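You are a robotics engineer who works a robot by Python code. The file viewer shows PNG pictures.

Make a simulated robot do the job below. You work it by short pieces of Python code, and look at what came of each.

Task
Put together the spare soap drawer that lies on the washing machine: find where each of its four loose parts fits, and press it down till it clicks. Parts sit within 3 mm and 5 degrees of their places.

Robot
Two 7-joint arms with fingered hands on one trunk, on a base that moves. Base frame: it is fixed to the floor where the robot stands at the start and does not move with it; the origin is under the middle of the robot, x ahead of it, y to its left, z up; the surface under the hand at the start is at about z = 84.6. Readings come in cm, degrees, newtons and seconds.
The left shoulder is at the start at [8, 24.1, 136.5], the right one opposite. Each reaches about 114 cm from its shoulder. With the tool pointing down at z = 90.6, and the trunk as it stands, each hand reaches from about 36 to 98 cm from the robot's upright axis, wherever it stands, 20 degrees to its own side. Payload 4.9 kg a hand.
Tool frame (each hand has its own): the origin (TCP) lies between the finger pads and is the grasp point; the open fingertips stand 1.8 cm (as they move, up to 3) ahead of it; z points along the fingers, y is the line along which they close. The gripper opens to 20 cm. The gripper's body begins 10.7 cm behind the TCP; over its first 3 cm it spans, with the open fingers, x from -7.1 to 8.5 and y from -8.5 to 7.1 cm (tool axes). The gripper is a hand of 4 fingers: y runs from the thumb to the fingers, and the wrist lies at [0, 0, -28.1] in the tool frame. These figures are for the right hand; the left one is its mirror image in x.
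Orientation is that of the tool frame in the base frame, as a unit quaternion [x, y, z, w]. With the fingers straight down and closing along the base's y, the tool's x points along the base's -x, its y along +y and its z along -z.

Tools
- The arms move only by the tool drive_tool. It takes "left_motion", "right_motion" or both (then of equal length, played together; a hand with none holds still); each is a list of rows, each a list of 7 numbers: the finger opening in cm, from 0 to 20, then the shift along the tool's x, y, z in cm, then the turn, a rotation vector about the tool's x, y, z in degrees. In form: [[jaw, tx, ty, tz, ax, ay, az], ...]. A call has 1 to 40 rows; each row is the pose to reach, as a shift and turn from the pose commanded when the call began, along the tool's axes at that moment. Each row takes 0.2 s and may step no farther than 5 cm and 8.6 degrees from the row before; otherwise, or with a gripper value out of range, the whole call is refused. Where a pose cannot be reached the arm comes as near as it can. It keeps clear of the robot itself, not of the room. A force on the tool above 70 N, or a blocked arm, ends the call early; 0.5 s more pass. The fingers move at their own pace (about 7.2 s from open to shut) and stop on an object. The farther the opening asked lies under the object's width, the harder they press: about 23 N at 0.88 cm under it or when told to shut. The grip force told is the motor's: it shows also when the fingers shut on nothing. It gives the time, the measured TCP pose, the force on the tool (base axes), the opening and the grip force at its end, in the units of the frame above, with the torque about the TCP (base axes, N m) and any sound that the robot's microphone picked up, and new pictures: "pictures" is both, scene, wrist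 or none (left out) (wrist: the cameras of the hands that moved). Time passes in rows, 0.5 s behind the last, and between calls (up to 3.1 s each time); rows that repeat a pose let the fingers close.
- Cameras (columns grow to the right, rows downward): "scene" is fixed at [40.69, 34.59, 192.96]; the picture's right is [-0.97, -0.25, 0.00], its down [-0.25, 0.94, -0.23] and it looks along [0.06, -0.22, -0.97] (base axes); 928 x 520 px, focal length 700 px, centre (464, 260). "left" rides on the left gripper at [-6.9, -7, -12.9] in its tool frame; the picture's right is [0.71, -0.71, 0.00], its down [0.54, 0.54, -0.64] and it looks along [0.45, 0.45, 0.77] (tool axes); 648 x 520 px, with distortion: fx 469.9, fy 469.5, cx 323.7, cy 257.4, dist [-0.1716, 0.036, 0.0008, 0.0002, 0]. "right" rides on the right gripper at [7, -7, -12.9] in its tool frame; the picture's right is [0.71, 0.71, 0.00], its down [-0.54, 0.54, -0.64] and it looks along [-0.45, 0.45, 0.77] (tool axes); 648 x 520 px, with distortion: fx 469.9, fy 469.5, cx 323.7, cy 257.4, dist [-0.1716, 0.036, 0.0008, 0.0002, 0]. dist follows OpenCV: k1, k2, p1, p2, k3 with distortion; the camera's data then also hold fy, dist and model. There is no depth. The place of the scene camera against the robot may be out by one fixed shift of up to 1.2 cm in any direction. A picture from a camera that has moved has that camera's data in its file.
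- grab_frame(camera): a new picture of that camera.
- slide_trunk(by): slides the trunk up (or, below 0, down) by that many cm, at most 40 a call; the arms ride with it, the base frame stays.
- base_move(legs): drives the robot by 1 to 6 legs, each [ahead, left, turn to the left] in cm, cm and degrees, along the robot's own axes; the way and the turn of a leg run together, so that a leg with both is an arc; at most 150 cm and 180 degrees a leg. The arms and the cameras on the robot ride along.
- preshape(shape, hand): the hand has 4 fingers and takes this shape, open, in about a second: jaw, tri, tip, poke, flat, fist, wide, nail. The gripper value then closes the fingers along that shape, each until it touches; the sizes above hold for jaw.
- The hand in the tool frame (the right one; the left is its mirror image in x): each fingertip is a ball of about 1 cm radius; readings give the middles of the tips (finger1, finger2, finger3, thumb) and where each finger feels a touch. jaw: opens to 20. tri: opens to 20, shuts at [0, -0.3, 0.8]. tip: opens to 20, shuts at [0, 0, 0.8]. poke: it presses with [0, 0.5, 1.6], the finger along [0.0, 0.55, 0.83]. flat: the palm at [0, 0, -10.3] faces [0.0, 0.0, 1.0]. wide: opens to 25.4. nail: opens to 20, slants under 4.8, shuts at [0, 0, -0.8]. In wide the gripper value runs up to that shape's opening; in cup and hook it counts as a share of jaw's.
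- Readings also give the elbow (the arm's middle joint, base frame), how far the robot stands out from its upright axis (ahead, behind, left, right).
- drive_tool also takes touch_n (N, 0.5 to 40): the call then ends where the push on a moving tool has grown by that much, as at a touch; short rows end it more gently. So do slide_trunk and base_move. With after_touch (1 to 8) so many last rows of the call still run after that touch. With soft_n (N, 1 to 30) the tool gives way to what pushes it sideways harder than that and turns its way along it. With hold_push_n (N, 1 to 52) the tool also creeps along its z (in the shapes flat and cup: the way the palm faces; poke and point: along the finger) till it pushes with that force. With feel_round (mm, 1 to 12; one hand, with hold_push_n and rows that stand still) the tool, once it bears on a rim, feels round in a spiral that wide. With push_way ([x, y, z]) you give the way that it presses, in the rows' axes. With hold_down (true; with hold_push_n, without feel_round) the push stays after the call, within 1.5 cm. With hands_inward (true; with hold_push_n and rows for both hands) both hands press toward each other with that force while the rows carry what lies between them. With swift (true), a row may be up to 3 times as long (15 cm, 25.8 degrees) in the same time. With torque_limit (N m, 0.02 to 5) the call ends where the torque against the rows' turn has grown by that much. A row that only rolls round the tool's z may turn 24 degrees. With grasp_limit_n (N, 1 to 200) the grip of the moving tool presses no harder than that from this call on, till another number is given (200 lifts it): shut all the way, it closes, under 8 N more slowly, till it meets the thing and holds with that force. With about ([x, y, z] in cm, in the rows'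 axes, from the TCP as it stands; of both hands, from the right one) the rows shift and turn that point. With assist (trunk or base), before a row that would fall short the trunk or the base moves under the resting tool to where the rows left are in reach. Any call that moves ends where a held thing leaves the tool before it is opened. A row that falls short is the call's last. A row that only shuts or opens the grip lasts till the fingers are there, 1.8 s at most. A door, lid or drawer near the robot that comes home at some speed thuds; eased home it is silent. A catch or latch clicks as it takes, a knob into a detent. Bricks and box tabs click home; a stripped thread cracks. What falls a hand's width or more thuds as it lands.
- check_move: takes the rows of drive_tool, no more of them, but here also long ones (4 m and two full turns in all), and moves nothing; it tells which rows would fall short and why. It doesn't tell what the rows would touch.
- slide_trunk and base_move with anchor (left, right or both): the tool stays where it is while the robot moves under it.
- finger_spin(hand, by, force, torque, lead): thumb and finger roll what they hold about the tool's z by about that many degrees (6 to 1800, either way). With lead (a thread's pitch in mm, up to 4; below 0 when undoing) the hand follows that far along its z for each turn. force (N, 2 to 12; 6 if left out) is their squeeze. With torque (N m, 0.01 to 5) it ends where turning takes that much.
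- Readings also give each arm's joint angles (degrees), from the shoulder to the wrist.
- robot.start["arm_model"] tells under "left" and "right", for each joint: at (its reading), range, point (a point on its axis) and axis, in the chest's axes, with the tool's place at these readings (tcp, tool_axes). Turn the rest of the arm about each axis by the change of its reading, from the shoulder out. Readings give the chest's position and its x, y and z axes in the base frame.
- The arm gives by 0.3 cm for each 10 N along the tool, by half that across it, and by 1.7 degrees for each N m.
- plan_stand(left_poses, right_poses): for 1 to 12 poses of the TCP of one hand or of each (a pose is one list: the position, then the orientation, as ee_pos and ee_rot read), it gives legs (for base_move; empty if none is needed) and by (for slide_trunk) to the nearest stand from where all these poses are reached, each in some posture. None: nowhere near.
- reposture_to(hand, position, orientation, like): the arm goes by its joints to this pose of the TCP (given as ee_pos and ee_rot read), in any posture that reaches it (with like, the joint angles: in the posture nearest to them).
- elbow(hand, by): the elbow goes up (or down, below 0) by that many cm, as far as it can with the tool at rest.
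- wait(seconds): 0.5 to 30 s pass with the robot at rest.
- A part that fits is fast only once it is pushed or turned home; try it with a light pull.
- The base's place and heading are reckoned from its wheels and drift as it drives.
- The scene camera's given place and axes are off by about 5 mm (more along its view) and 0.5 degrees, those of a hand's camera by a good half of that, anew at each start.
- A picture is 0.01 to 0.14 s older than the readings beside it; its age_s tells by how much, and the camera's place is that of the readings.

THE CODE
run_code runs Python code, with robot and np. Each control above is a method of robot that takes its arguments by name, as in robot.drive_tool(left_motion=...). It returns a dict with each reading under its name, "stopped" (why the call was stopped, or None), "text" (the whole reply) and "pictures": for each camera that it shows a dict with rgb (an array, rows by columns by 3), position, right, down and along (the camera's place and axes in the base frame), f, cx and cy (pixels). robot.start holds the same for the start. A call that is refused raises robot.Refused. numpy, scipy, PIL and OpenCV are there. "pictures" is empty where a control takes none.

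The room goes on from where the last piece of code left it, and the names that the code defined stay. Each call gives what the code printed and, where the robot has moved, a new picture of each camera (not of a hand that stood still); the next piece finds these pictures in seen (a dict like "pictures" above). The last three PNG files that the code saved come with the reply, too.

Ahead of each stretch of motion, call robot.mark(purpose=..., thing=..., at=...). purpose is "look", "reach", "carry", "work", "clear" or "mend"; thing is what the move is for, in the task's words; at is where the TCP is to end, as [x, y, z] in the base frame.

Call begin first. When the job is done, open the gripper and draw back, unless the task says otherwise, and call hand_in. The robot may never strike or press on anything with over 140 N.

Request:
begin()

```text
The code runs in /workdir/runs/start0.
time_s: 0.0
left_ee_pos: [32.37, 68.78, 119.61]
left_ee_rot: [-0.001, 1.0, -0.001, -0.001]
left_contact_force: [-0.7, 0.4, 0.3]
left_wrist_torque: [0.03, -0.02, 0.01]
left_grip_width: 19.99
left_gripper_force: 0.0
left_shape: jaw
left_fingertips: [[-11.03, -0.05, 0.9], [-0.01, 10.99, 0.82], [11.07, -0.03, 0.85], [-0.01, -11.02, 0.78]]
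left_joint angles: [4.8, 104.2, 84.1, 117.6, -105.1, -88.6, -32.9]
left_elbow: [50.9, 31.67, 148.25]
right_ee_pos: [68.94, -1.61, 118.4]
right_ee_rot: [0.0, 1.0, -0.001, 0.0]
right_contact_force: [-0.8, -0.4, 0.5]
right_wrist_torque: [0.0, -0.02, -0.03]
right_grip_width: 19.99
right_gripper_force: 0.1
right_shape: jaw
right_fingertips: [[10.87, -0.03, 0.8], [0.09, 10.87, 0.78], [-10.99, 0.01, 0.8], [-0.02, -11.01, 0.71]]
right_joint angles: [19.7, 79.0, -64.7, 93.7, 79.3, -115.4, -20.9]
right_elbow: [50.67, -35.33, 129.62]
trunk travel left (down, up): [-38.3, 45.7]
robot x, y, heading: [-0.14, 0.12, -0.0]
stands out: [80.8, 30.0, 80.9, 43.8]
chest position: [0.87, 0.16, 136.45]
chest axes: [[1.0, 0.0, -0.0049], [0.0, 1.0, -0.0013], [0.0049, 0.0013, 1.0]]
at 0 s; pictures: scene, right, left
```

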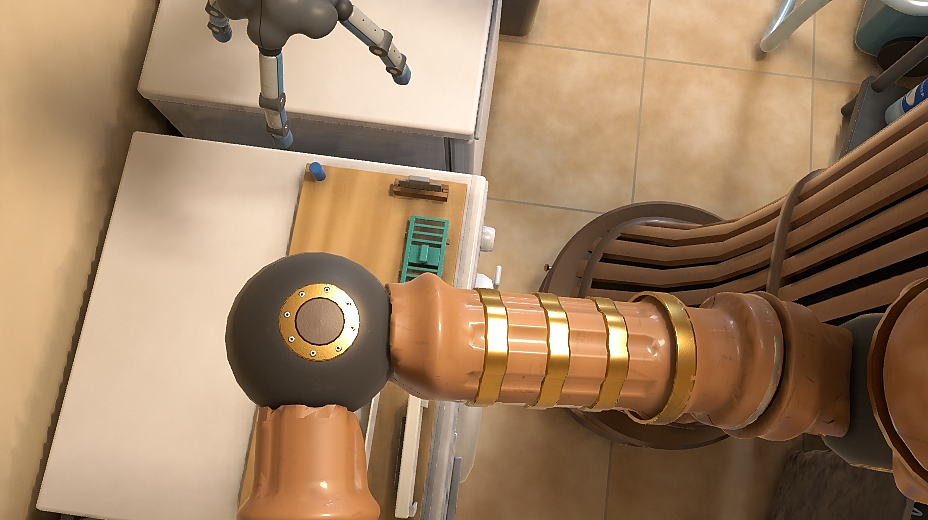

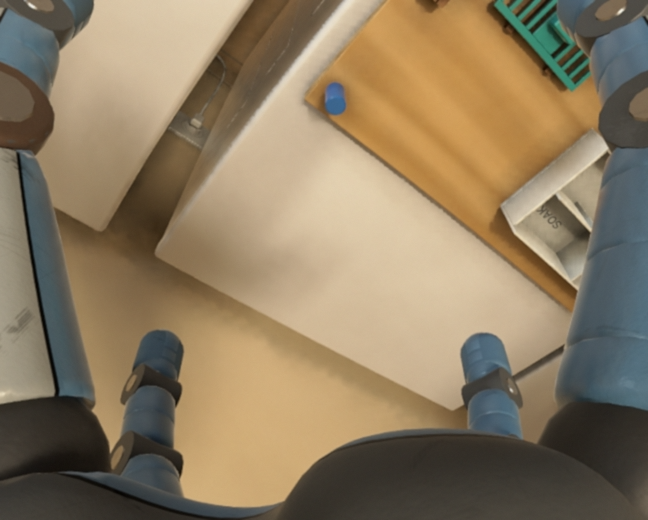

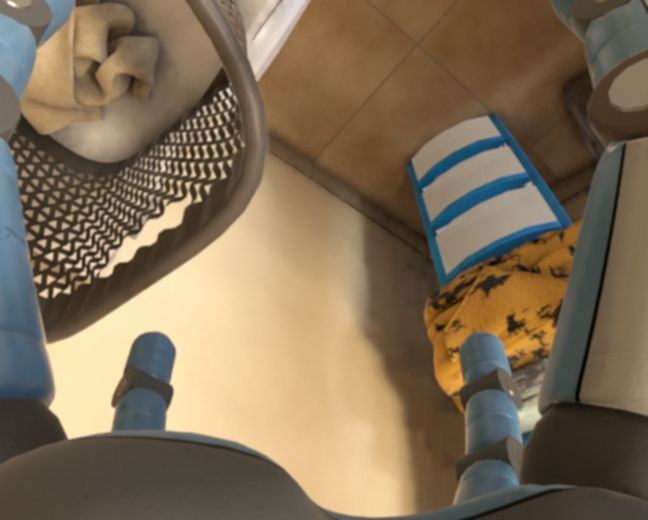

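```python
import cv2, json
from PIL import Image
s=robot.start
print(s.keys())
print(s['text'] if 'text' in s else '')
for k,v in s['pictures'].items():
    print(k,{a:(b if a!='rgb' else b.shape) for a,b in v.items()})
print(json.dumps(s['arm_model'],default=str))
im=s['pictures']['scene']['rgb']
Image.fromarray(im[130:520,230:530]).resize((900,1170),Image.LANCZOS).save('a.png')
im=s['pictures']['right']['rgb']
Image.fromarray(im[0:330,280:648]).resize((1104,990),Image.LANCZOS).save('b.png')
print([m for m in dir(robot) if not m.startswith('_')])
```

```text
dict_keys(['stopped', 'text', 'time_s', 'left_ee_pos', 'left_ee_rot', 'left_contact_force', 'left_wrist_torque', 'left_grip_width', 'left_gripper_force', 'left_shape', 'left_fingertips', 'left_joint angles', 'left_elbow', 'right_ee_pos', 'right_ee_rot', 'right_contact_force', 'right_wrist_torque', 'right_grip_width', 'right_gripper_force', 'right_shape', 'right_fingertips', 'right_joint angles', 'right_elbow', 'trunk travel left (down, up)', 'robot x, y, heading', 'stands out', 'chest position', 'chest axes', 'pictures', 'arm_model'])
time_s: 0.0
left_ee_pos: [32.37, 68.78, 119.61]
left_ee_rot: [-0.001, 1.0, -0.001, -0.001]
left_contact_force: [-0.7, 0.4, 0.3]
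left_wrist_torque: [0.03, -0.02, 0.01]
left_grip_width: 19.99
left_gripper_force: 0.0
left_shape: jaw
left_fingertips: [[-11.03, -0.05, 0.9], [-0.01, 10.99, 0.82], [11.07, -0.03, 0.85], [-0.01, -11.02, 0.78]]
left_joint angles: [4.8, 104.2, 84.1, 117.6, -105.1, -88.6, -32.9]
left_elbow: [50.9, 31.67, 148.25]
right_ee_pos: [68.94, -1.61, 118.4]
right_ee_rot: [0.0, 1.0, -0.001, 0.0]
right_contact_force: [-0.8, -0.4, 0.5]
right_wrist_torque: [0.0, -0.02, -0.03]
right_grip_width: 19.99
right_gripper_force: 0.1
right_shape: jaw
right_fingertips: [[10.87, -0.03, 0.8], [0.09, 10.87, 0.78], [-10.99, 0.01, 0.8], [-0.02, -11.01, 0.71]]
right_joint angles: [19.7, 79.0, -64.7, 93.7, 79.3, -115.4, -20.9]
right_elbow: [50.67, -35.33, 129.62]
trunk travel left (down, up): [-38.3, 45.7]
robot x, y, heading: [-0.14, 0.12, -0.0]
stands out: [80.8, 30.0, 80.9, 43.8]
chest position: [0.87, 0.16, 136.45]
chest axes: [[1.0, 0.0, -0.0049], [0.0, 1.0, -0.0013], [0.0049, 0.0013, 1.0]]
scene {'position': array([ 40.69,  34.59, 192.96]), 'right': array([-0.9677, -0.2521,  0.    ]), 'down': array([-0.2456,  0.9427, -0.226 ]), 'along': array([ 0.057 , -0.2187, -0.9741]), 'f': 699.9, 'cx': 464.0, 'cy': 260.0, 'age_s': 0.12, 'rgb': (520, 928, 3)}
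right {'position': array([ 61.88,  -8.68, 131.4 ]), 'right': array([-0.7081,  0.7061, -0.0019]), 'down': array([0.5405, 0.5438, 0.6419]), 'along': array([ 0.4543,  0.4535, -0.7667]), 'f': 469.9, 'cx': 323.7, 'cy': 257.4, 'fy': 469.5, 'dist': array([-0.1716,  0.036 ,  0.0008,  0.0002,  0.    ]), 'model': 'radial', 'age_s': 0.107, 'rgb': (520, 648, 3)}
left {'position': array([ 39.42,  61.89, 132.39]), 'right': array([-7.071e-01, -7.071e-01,  7.000e-04]), 'down': array([-0.5412,  0.5419,  0.643 ]), 'along': array([-0.4551,  0.4542, -0.7659]), 'f': 469.9, 'cx': 323.7, 'cy': 257.4, 'fy': 469.5, 'dist': array([-0.1716,  0.036 ,  0.0008,  0.0002,  0.    ]), 'model': 'radial', 'age_s': 0.115, 'rgb': (520, 648, 3)}
{"left": {"at": [4.79, 104.25, 84.15, 117.59, -105.1, -88.59, -32.94], "range": [[-107.0, 107.0], [-66.0, 124.0], [-147.0, 147.0], [2.0, 147.0], [-164.0, 164.0], [-115.0, 115.0], [-172.0, 172.0]], "point": [[7.27, 23.9, 11.11], [7.33, 23.92, 0.08], [20.27, 25.0, 3.45], [50.02, 31.62, 11.72], [46.17, 44.9, 12.46], [30.93, 68.45, 11.68], [30.99, 68.47, 4.68]], "axis": [[-0.0049, -0.0013, 1.0], [0.0836, -0.9965, -0.0009], [-0.9646, -0.0807, -0.251], [-0.2402, -0.1234, 0.9629], [0.5431, -0.8392, 0.028], [0.8394, 0.5435, 0.0085], [-0.0089, -0.0018, 1.0]], "slides": [false, false, false, false, false, false, false], "tcp": [31.18, 68.5, -16.39], "tool_axes": [[-1.0, 0.0003, -0.0089], [0.0003, 1.0, 0.0018], [0.0089, 0.0018, -1.0]]}, "right": {"at": [19.65, 79.01, -64.7, 93.67, 79.32, -115.43, -20.93], "range": [[-107.0, 107.0], [-66.0, 124.0], [-147.0, 147.0], [2.0, 147.0], [-164.0, 164.0], [-115.0, 115.0], [-172.0, 172.0]], "point": [[7.27, -24.29, 11.05], [7.33, -24.27, 0.02], [19.74, -28.7, -2.48], [50.28, -35.62, -6.57], [58.41, -25.63, -1.51], [67.36, -1.97, 10.66], [67.43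, -1.96, 3.66]], "axis": [[0.0049, 0.0013, -1.0], [-0.3363, -0.9418, -0.0029], [0.9254, -0.3299, -0.1866], [0.0143, -0.4616, 0.887], [0.3188, 0.8429, 0.4335], [0.9339, -0.3573, 0.008], [0.0091, 0.0013, -1.0]], "slides": [false, false, false, false, false, false, false], "tcp": [67.62, -1.93, -17.41], "tool_axes": [[-1.0, 0.0001, -0.0091], [0.0001, 1.0, 0.0013], [0.0091, 0.0013, -1.0]]}}
['Refused', 'start']
at 0 s; pictures: a.png, b.png
```

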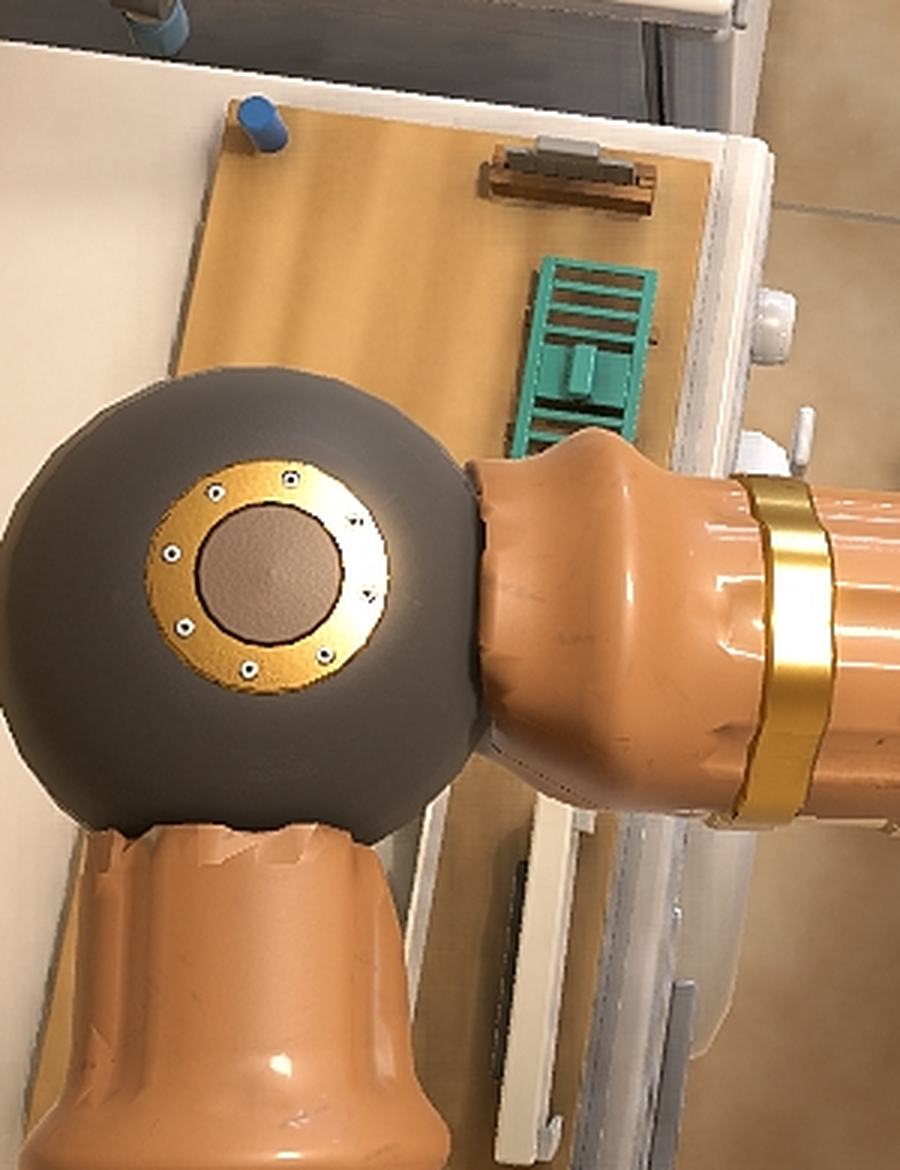

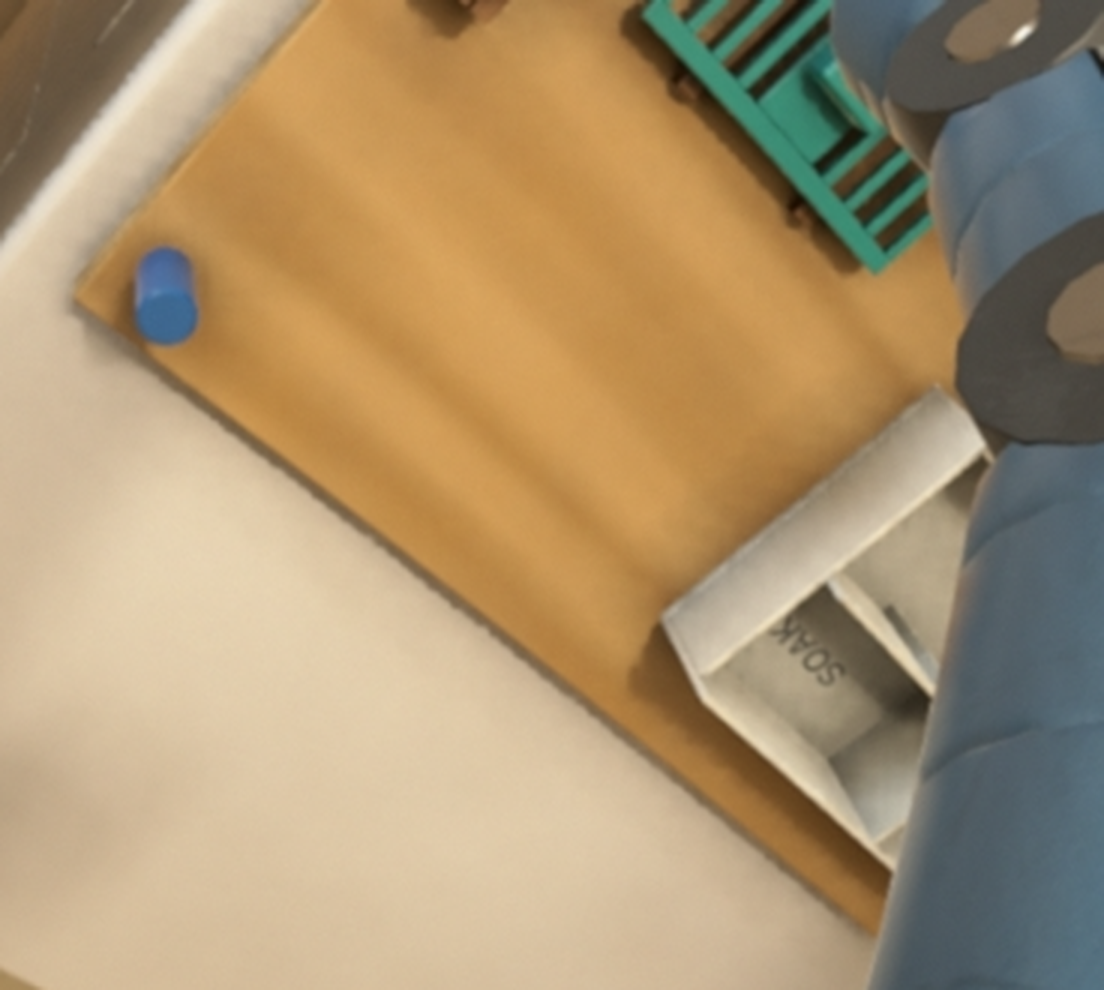

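```python
from scipy.spatial.transform import Rotation as R, Slerp
np.set_printoptions(precision=2,suppress=True,linewidth=160)
def ray(c,u,v):
    if 'dist' in c:
        K=np.array([[c['f'],0,c['cx']],[0,c['fy'],c['cy']],[0,0,1]])
        p=cv2.undistortPointsIter(np.array([[[u,v]]],float),K,np.array(c['dist']),None,None,(3,50,1e-9))[0,0]
    else:
        p=[(u-c['cx'])/c['f'],(v-c['cy'])/c['f']]
    d=c['right']*p[0]+c['down']*p[1]+c['along']
    return np.array(c['position']),d/np.linalg.norm(d)
def onz(c,u,v,z):
    o,d=ray(c,u,v); return o+d*(z-o[2])/d[2]
def proj(c,P):
    P=np.atleast_2d(P)-c['position']
    x=P@c['right']/(P@c['along']); y=P@c['down']/(P@c['along'])
    if 'dist' in c:
        k1,k2,p1,p2,k3=c['dist']; r2=x*x+y*y; f=1+k1*r2+k2*r2*r2
        x,y=x*f+2*p1*x*y+p2*(r2+2*x*x), y*f+p1*(r2+2*y*y)+2*p2*x*y
    return np.stack([x*c['f']+c['cx'],y*c.get('fy',c['f'])+c['cy']],1)
def tri(obs):
    A=np.zeros((3,3));b=np.zeros(3);L=[]
    for c,u,v in obs:
        o,d=ray(c,u,v);M=np.eye(3)-np.outer(d,d);A+=M;b+=M@o;L.append((M,o))
    p=np.linalg.solve(A,b)
    return p,[round(float(np.linalg.norm(M@(p-o))),2) for M,o in L]
from PIL import ImageDraw
def crop(c,x0,y0,x1,y1,k,name,step=20,pts=None,lines=None,gamma=1):
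    rgb=c['rgb'] if isinstance(c,dict) else c
    a=rgb[y0:y1,x0:x1]
    if gamma!=1: a=(255*(a/255.)**gamma)
    im=Image.fromarray(np.clip(a,0,255).astype(np.uint8)).resize((int((x1-x0)*k),int((y1-y0)*k)),Image.BICUBIC)
    d=ImageDraw.Draw(im)
    T=lambda p:((p[0]-x0+.5)*k,(p[1]-y0+.5)*k)
    for x in range((x0//step+1)*step,x1,step):
        X=T((x,0))[0]; d.line([(X,0),(X,8)],fill=(255,0,0)); d.text((X+2,8),str(x),fill=(255,0,0))
    for y in range((y0//step+1)*step,y1,step):
        Y=T((0,y))[1]; d.line([(0,Y),(8,Y)],fill=(255,0,0)); d.text((10,Y-5),str(y),fill=(255,0,0))
    if pts is not None:
        for p in proj(c,pts):
            X,Y=T(p); d.ellipse([X-2,Y-2,X+2,Y+2],fill=(255,0,255))
    if lines is not None:
        for l in lines:
            l=np.array(l,float)
            for a_,b_ in zip(l[:-1],l[1:]):
                q=proj(c,np.linspace(a_,b_,8)); d.line([T(p) for p in q],fill=(255,0,255),width=1)
    im.save(name)
S0=s['pictures']['scene'];R0=s['pictures']['right']
print('cap top',tri([(S0,315.5,167),(R0,335,105)]))
print('board corner',tri([(S0,306,163),(R0,305,99)]))
print('grate corner',tri([(S0,410.5,215.5),(R0,494,4)]))
print('machine corner',tri([(S0,134,132),(R0,156,254)]))
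for n,p,z in [('board FR',(467,184),85.5),('divider',(419,178),90),('grate tab',(423,253),89),('panel a',(415,400),90),('panel b',(402,516),90),('board FL',(238,505),85.5)]:
    print(n,onz(S0,*p,z))
for n,p,z in [('dr corner bot',(501,207),85.5),('dr corner bot',(593,128),85.5),('top',(513,228),91)]:
    print(n,onz(R0,*p,z))
```

```text
cap top (array([72.49,  3.27, 91.17]), [0.0, 0.0])
board corner (array([75.19,  1.88, 87.5 ]), [0.11, 0.11])
grate corner (array([56.63,  6.55, 89.1 ]), [0.08, 0.08])
machine corner (array([105.53,   2.98,  84.22]), [0.22, 0.22])
board FR [49.69 -1.87 85.5 ]
divider [56.77  0.59 90.  ]
grate tab [53.11 11.77 89.  ]
panel a [48.33 33.33 90.  ]
panel b [45.84 49.05 90.  ]
board FL [69.62 54.25 85.5 ]
dr corner bot [68.45 27.85 85.5 ]
dr corner bot [54.97 26.17 85.5 ]
top [68.15 26.84 91.  ]
at 0 s; pictures: none, as the robot has not moved
```

```python
L0=s['pictures']['left']
for n,p,z in [('wall/floor',(270,137),0),('wall/floor',(425,238),0),('cart bottom',(408,162),3),('cart bottom',(494,114),3),('cart top',(442,285),60),('cart top',(572,226),60),('machine',(258,80),0),('machine',(310,0),0),('basket rim',(265,140),105),('basket rim',(50,335),105),('basket rim',(200,0),105),('basket bottom',(130,160),85.5),('basket bottom',(215,75),85.5)]:
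    print(n,onz(L0,*p,z))
for n,p,z in [('base',(548,268),20),('base',(655,202),20),('base',(670,447),20),('mat',(800,452),0),('mat',(770,515),0),('rack',(762,52),0),('knob',(495,238),78)]:
    print(n,onz(S0,*p,z))
dn=[0,1,0,0]
print(robot.plan_stand(right_poses=[[72,3,90]+dn,[57,1,90]+dn,[47,40,92]+dn,[58,50,105]+dn,[66,46,92]+dn]))
crop(L0,0,0,648,520,2,'a.png',step=50)
```

```text
wall/floor [  6.47 117.95   0.  ]
wall/floor [-58.5  108.31   0.  ]
cart bottom [-28.6   92.73   3.  ]
cart bottom [-33.88  63.86   3.  ]
cart top [-26.98  92.37  60.  ]
cart top [-32.9  63.9  60. ]
machine [ 20.86 106.84   0.  ]
machine [25.57 80.67  0.  ]
basket rim [ 32.69  73.87 105.  ]
basket rim [ 34.81 103.46 105.  ]
basket rim [ 40.93  69.91 105.  ]
basket bottom [37.6  95.06 85.5 ]
basket bottom [36.36 80.42 85.5 ]
base [29.72 -7.59 20.  ]
base [  6.88 -31.6   20.  ]
base [-8.37 27.73 20.  ]
mat [-47.76  19.48   0.  ]
mat [-42.52  37.25   0.  ]
rack [-19.32 -94.38  -0.  ]
knob [43.29  3.74 78.  ]
{'stopped': None, 'text': 'legs: [[7.5, 22.5, 0.0]]\nby: 0.0', 'legs': [[7.5, 22.5, 0.0]], 'by': 0.0, 'pictures': {}}
at 0 s; pictures: scene, a.png
```

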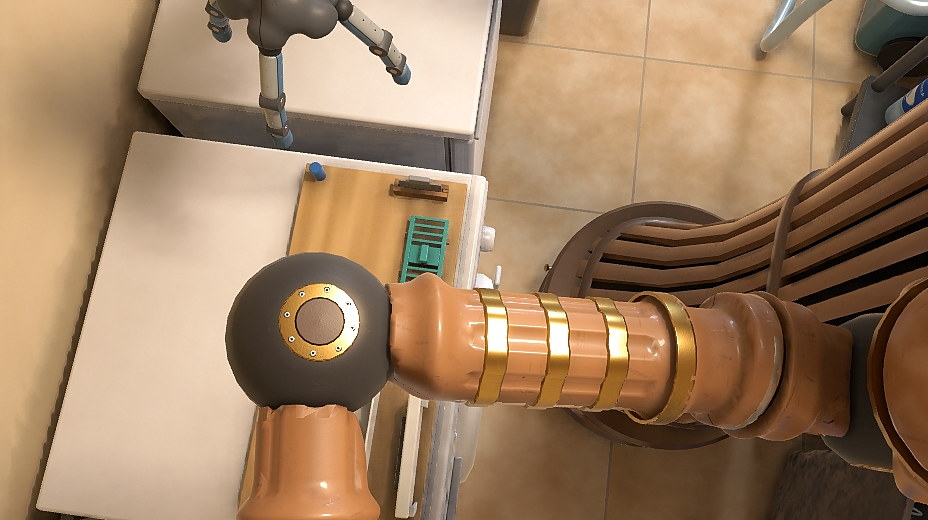

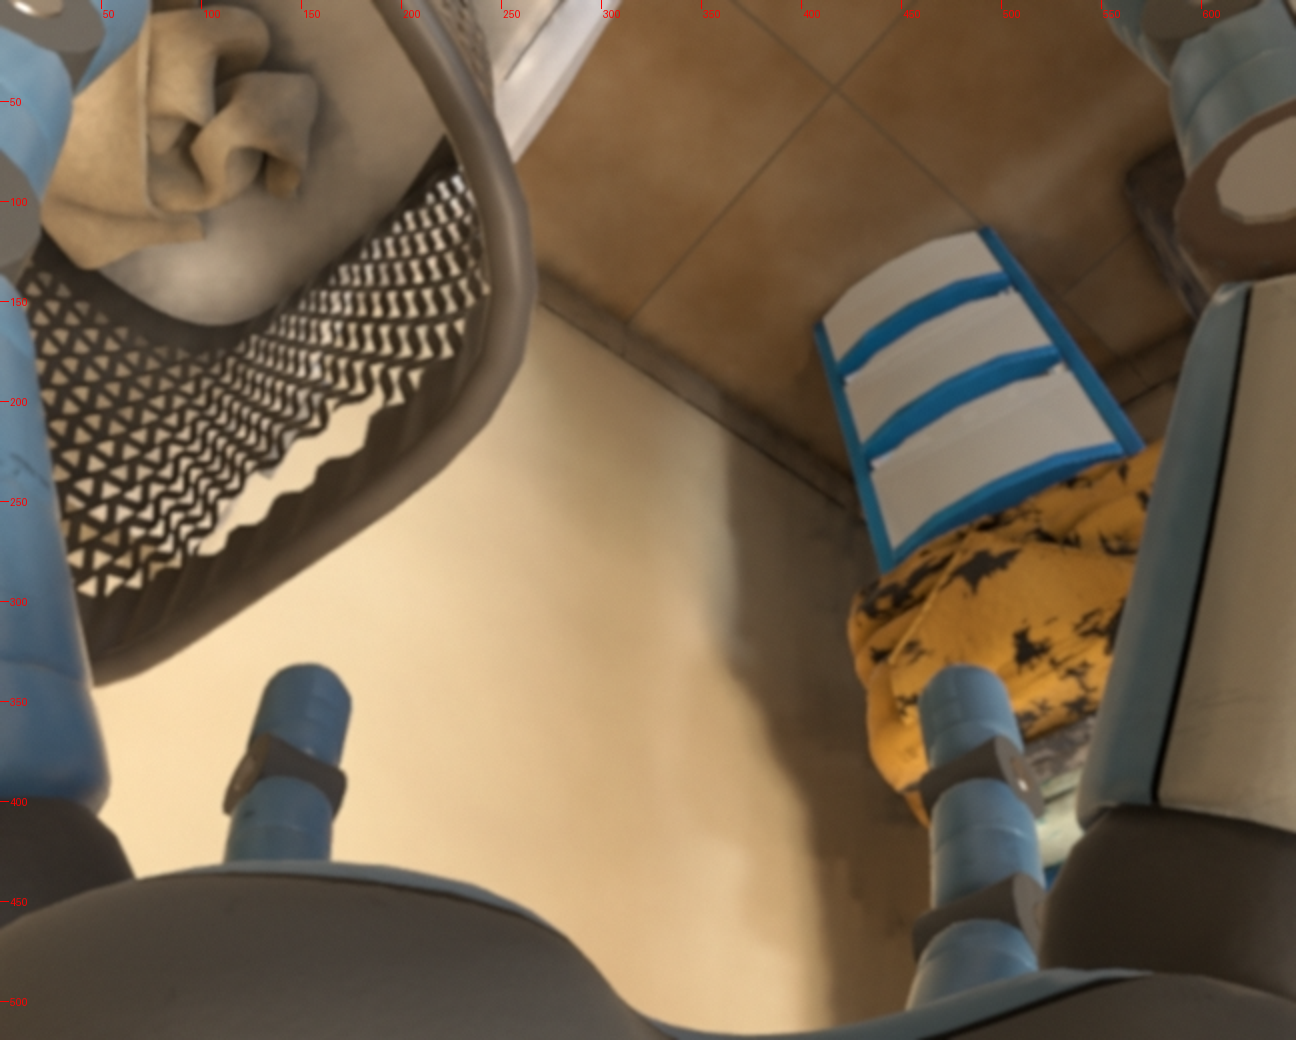

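```python
robot.mark(purpose="reach",thing="soap drawer and its loose parts",at=[66.2,25.4,118.4])
r=robot.base_move(legs=[[-0.7,15,10]])
print(r['text'])
```

```text
time_s: 2.1
left_ee_pos: [18.05, 88.16, 119.55]
left_ee_rot: [-0.086, 0.996, -0.002, -0.001]
left_contact_force: [0.6, 0.3, -0.3]
left_wrist_torque: [0.02, -0.01, -0.02]
left_grip_width: 20.0
left_gripper_force: 0.0
left_shape: jaw
left_fingertips: [[-11.03, -0.05, 0.9], [-0.01, 10.99, 0.82], [11.07, -0.03, 0.85], [-0.01, -11.02, 0.78]]
left_joint angles: [4.8, 104.2, 84.1, 117.6, -105.2, -88.7, -32.9]
left_elbow: [42.4, 54.89, 147.95]
right_ee_pos: [65.99, 25.03, 118.43]
right_ee_rot: [-0.086, 0.996, -0.002, -0.002]
right_contact_force: [-0.1, -0.2, 0.8]
right_wrist_torque: [0.01, 0.02, 0.03]
right_grip_width: 19.99
right_gripper_force: 0.0
right_shape: jaw
right_fingertips: [[10.87, -0.03, 0.8], [0.09, 10.87, 0.78], [-10.99, 0.01, 0.8], [-0.02, -11.01, 0.71]]
right_joint angles: [19.7, 79.0, -64.7, 93.7, 79.4, -115.5, -20.9]
right_elbow: [54.24, -11.45, 129.52]
trunk travel left (down, up): [-38.3, 45.7]
robot x, y, heading: [-1.91, 14.53, 10.0]
stands out: [80.8, 30.0, 80.9, 43.8]
chest position: [-1.41, 15.11, 136.5]
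chest axes: [[0.985, 0.1724, -0.0048], [-0.1724, 0.985, -0.0021], [0.0044, 0.0029, 1.0]]
at 2 s; pictures: scene, right, left
```

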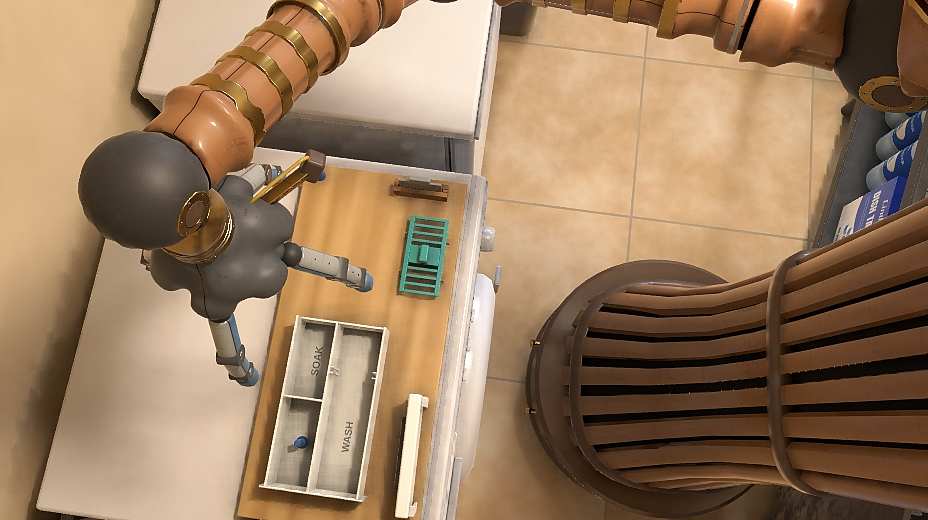

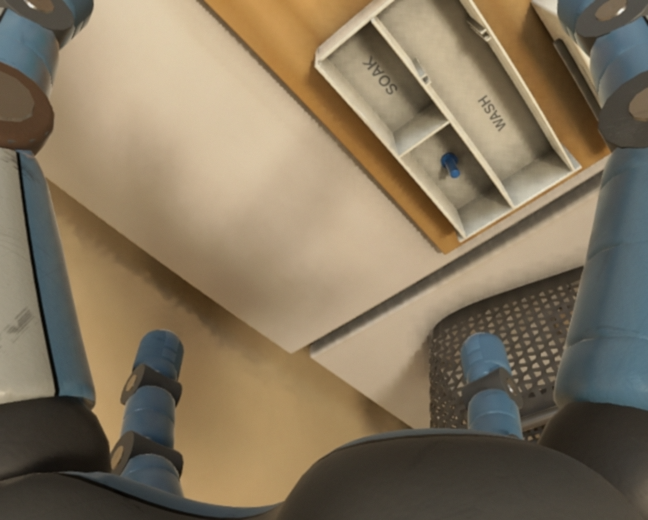

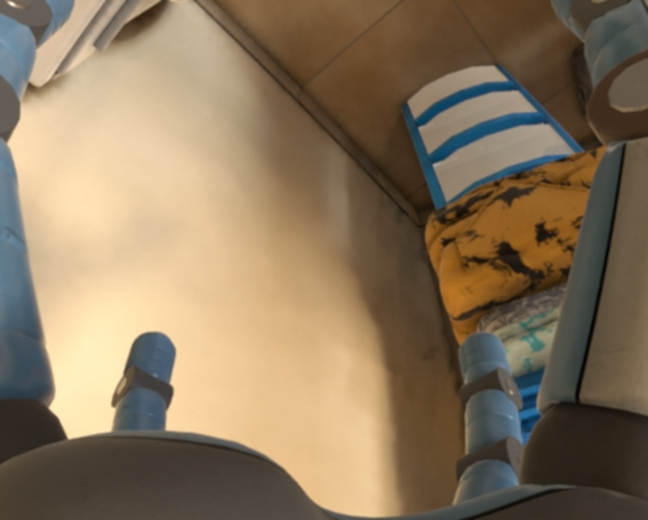

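```python
def grab(cam,n=6):
    L=[robot.grab_frame(camera=cam) for i in range(n)]
    c=dict(L[0]['pictures'][cam])
    c['rgb']=np.mean([l['pictures'][cam]['rgb'].astype(float) for l in L],0)
    return c
S1=grab('scene');R1=grab('right')
r1=r
print({a:b for a,b in R1.items() if a!='rgb'})
crop(S1,245,305,445,520,6,'a.png')
crop(R1,300,0,620,260,4,'b.png')
crop(S1,380,165,470,305,9,'c.png',step=10)
```

```text
{'position': array([ 60.38,  16.95, 131.55]), 'right': array([-0.82,  0.57, -0.  ]), 'down': array([0.44, 0.63, 0.64]), 'along': array([ 0.37,  0.52, -0.77]), 'f': 469.9, 'cx': 323.7, 'cy': 257.4, 'fy': 469.5, 'dist': array([-0.17,  0.04,  0.  ,  0.  ,  0.  ]), 'model': 'radial', 'age_s': 0.107}
at 2 s; pictures: a.png, b.png, c.png
```

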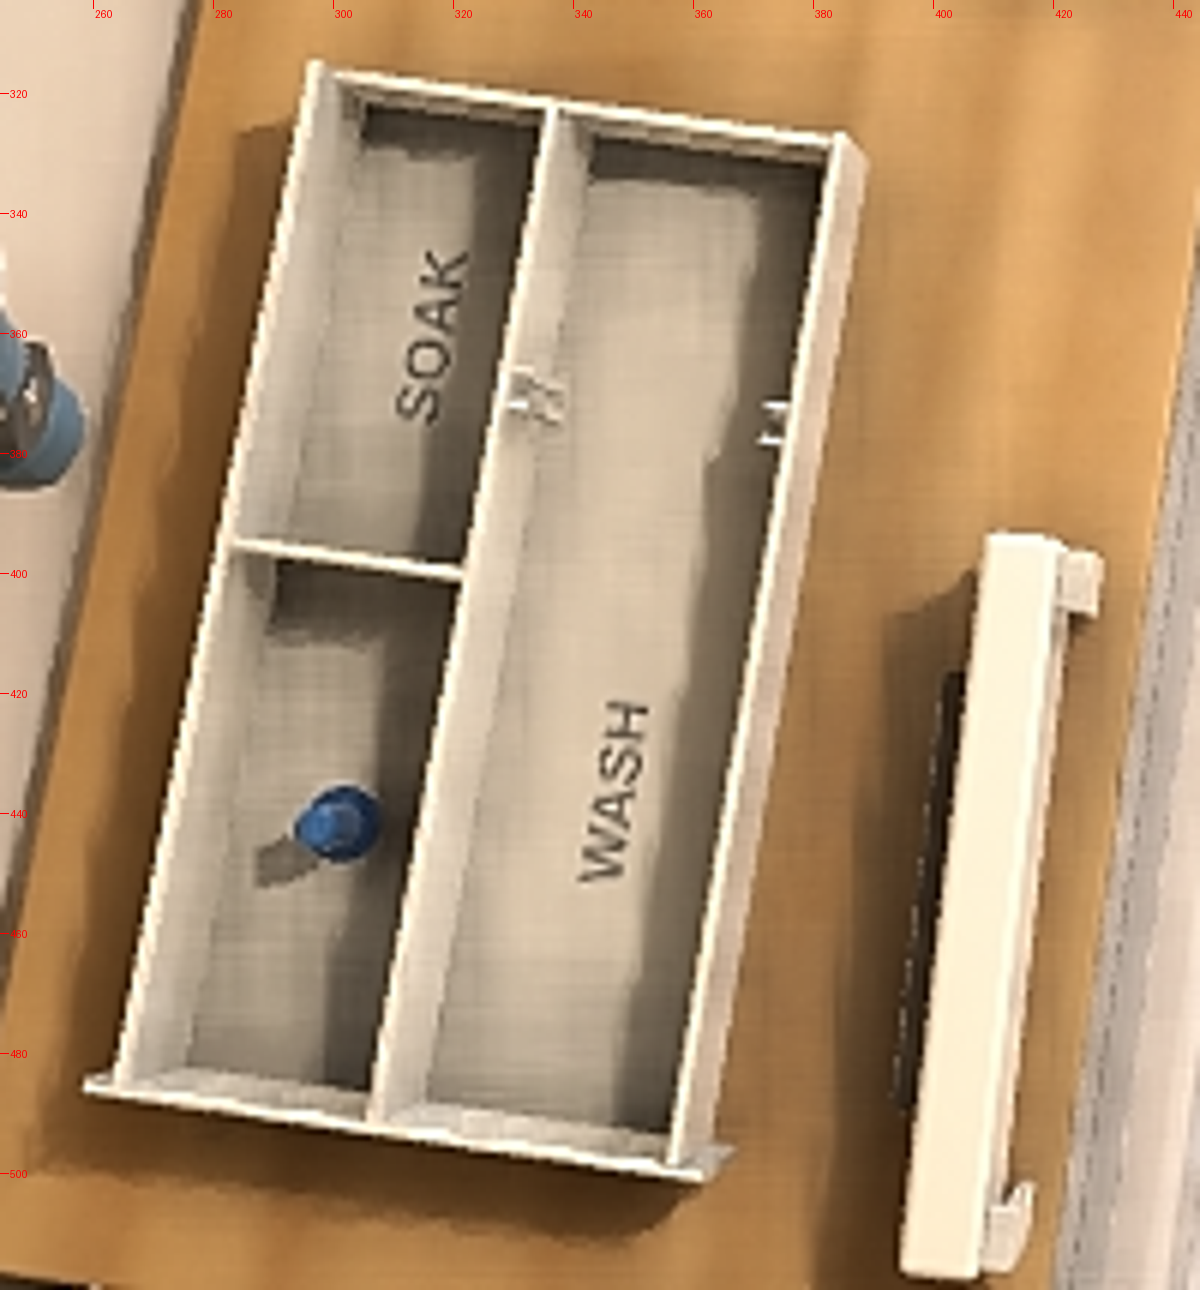

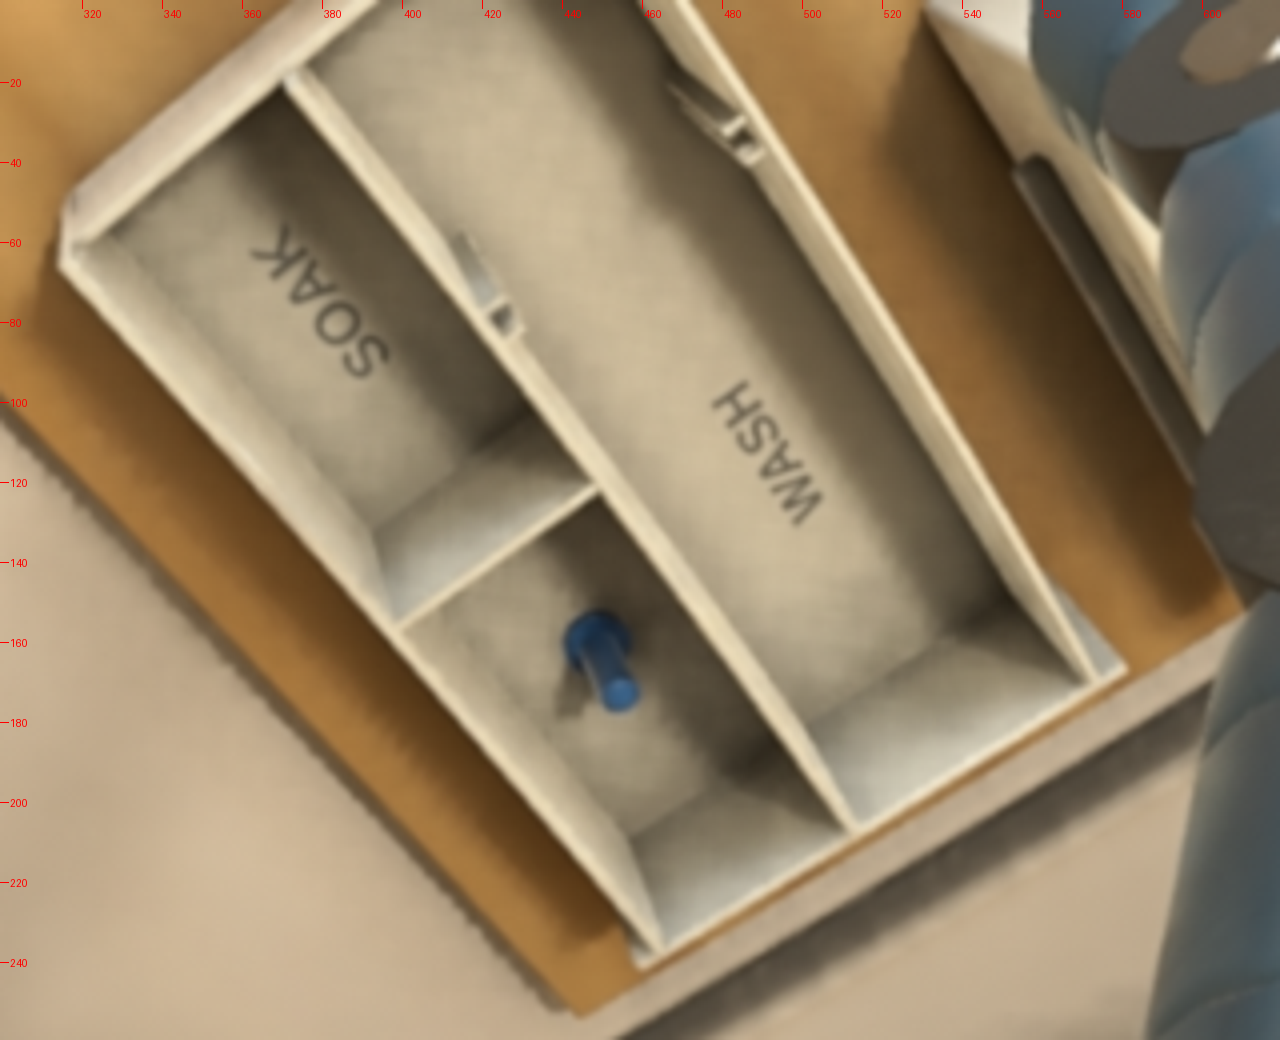

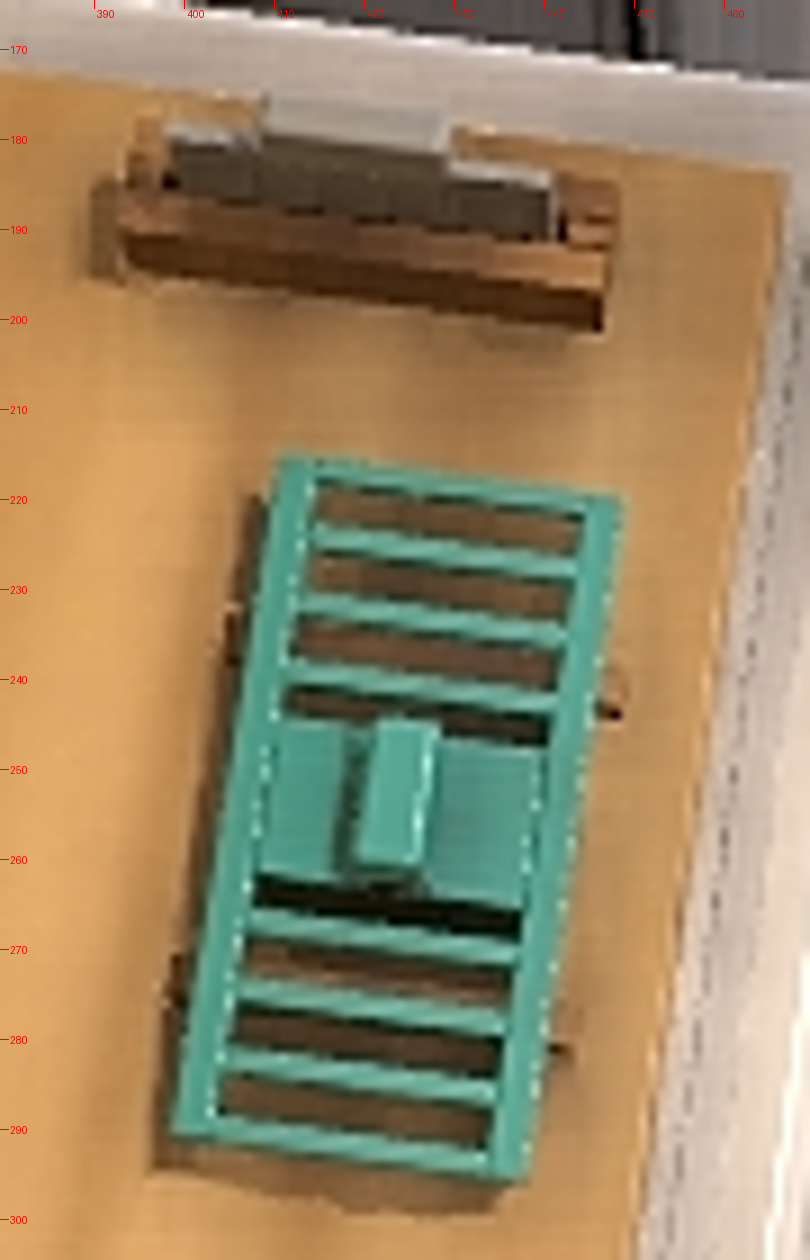

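```python
def cp(x0,y0,k): return lambda X,Y:(x0+X/k-.5,y0+Y/k-.5)
a=cp(245,305,6);b=cp(300,0,4);c=cp(380,165,9)
pairs={'backfar':((310,61),(59,266)),'crossfar':((228,543),(397,634)),'crossmid':((469,574),(607,483)),'flfar':((84,1085),(640,967)),'flnear':((705,1174),(1127,668)),'midfront':((375,1127),(857,832)),'pipetop':((316,829),(620,694)),'pipebase':((343,824),(597,641)),'gn1':((775,407),(733,125)),'gn2':((770,440),(752,155)),'gf1':((523,372),(497,303)),'gf2':((518,405),(515,332)),'O':((425,362),(340,315)),'S':((619,760),(752,432)),'midback':((553,99),(291,74))}
for n,(p,q) in pairs.items():
    print(n,*tri([(S1,*a(*p)),(R1,*b(*q))]))
G=[onz(S1,*c(*p),88.5) for p in [(278,455),(625,497),(527,1182),(172,1132)]]
print(np.array(G),[np.linalg.norm(G[i]-G[(i+1)%4]) for i in range(4)])
def pose(r,h='right'): return np.array(r[h+'_ee_pos']),R.from_quat(r[h+'_ee_rot'])
def tips(r):
    p,q=pose(r); return p+q.apply(np.array(r['right_fingertips']))
crop(S1,200,240,400,400,6,'a.png',pts=tips(r1),step=10)
crop(S0,200,0,420,160,6,'b.png',pts=tips(s),step=10)
crop(R1,100,300,560,460,3,'c.png',pts=tips(r1)[1:3],step=20)
```

```text
backfar [67.77 26.08 93.3 ] [0.04, 0.04]
crossfar [66.32 37.4  93.07] [0.05, 0.05]
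crossmid [60.61 36.66 93.26] [0.04, 0.04]
flfar [65.84 49.81 92.75] [0.07, 0.07]
flnear [51.65 48.12 92.94] [0.16, 0.16]
midfront [59.23 49.05 92.7 ] [0.15, 0.15]
pipetop [62.86 43.25 90.74] [0.05, 0.05]
pipebase [62.84 43.21 88.05] [0.05, 0.05]
gn1 [54.86 31.19 92.98] [0.09, 0.09]
gn2 [54.78 31.96 92.93] [0.1, 0.1]
gf1 [60.75 31.86 93.08] [0.0, 0.0]
gf2 [60.7  32.64 92.98] [0.04, 0.04]
O [64.11 32.06 87.98] [0.09, 0.09]
S [56.9  40.13 87.95] [0.12, 0.12]
midback [61.86 25.49 93.43] [0.03, 0.03]
[[56.68  6.29 88.5 ]
 [50.68  5.51 88.5 ]
 [49.2  17.52 88.5 ]
 [55.21 18.2  88.5 ]] [np.float64(6.047775918159004), np.float64(12.096405072643144), np.float64(6.051432250323069), np.float64(11.996202589101678)]
at 2 s; pictures: a.png, b.png, c.png
```

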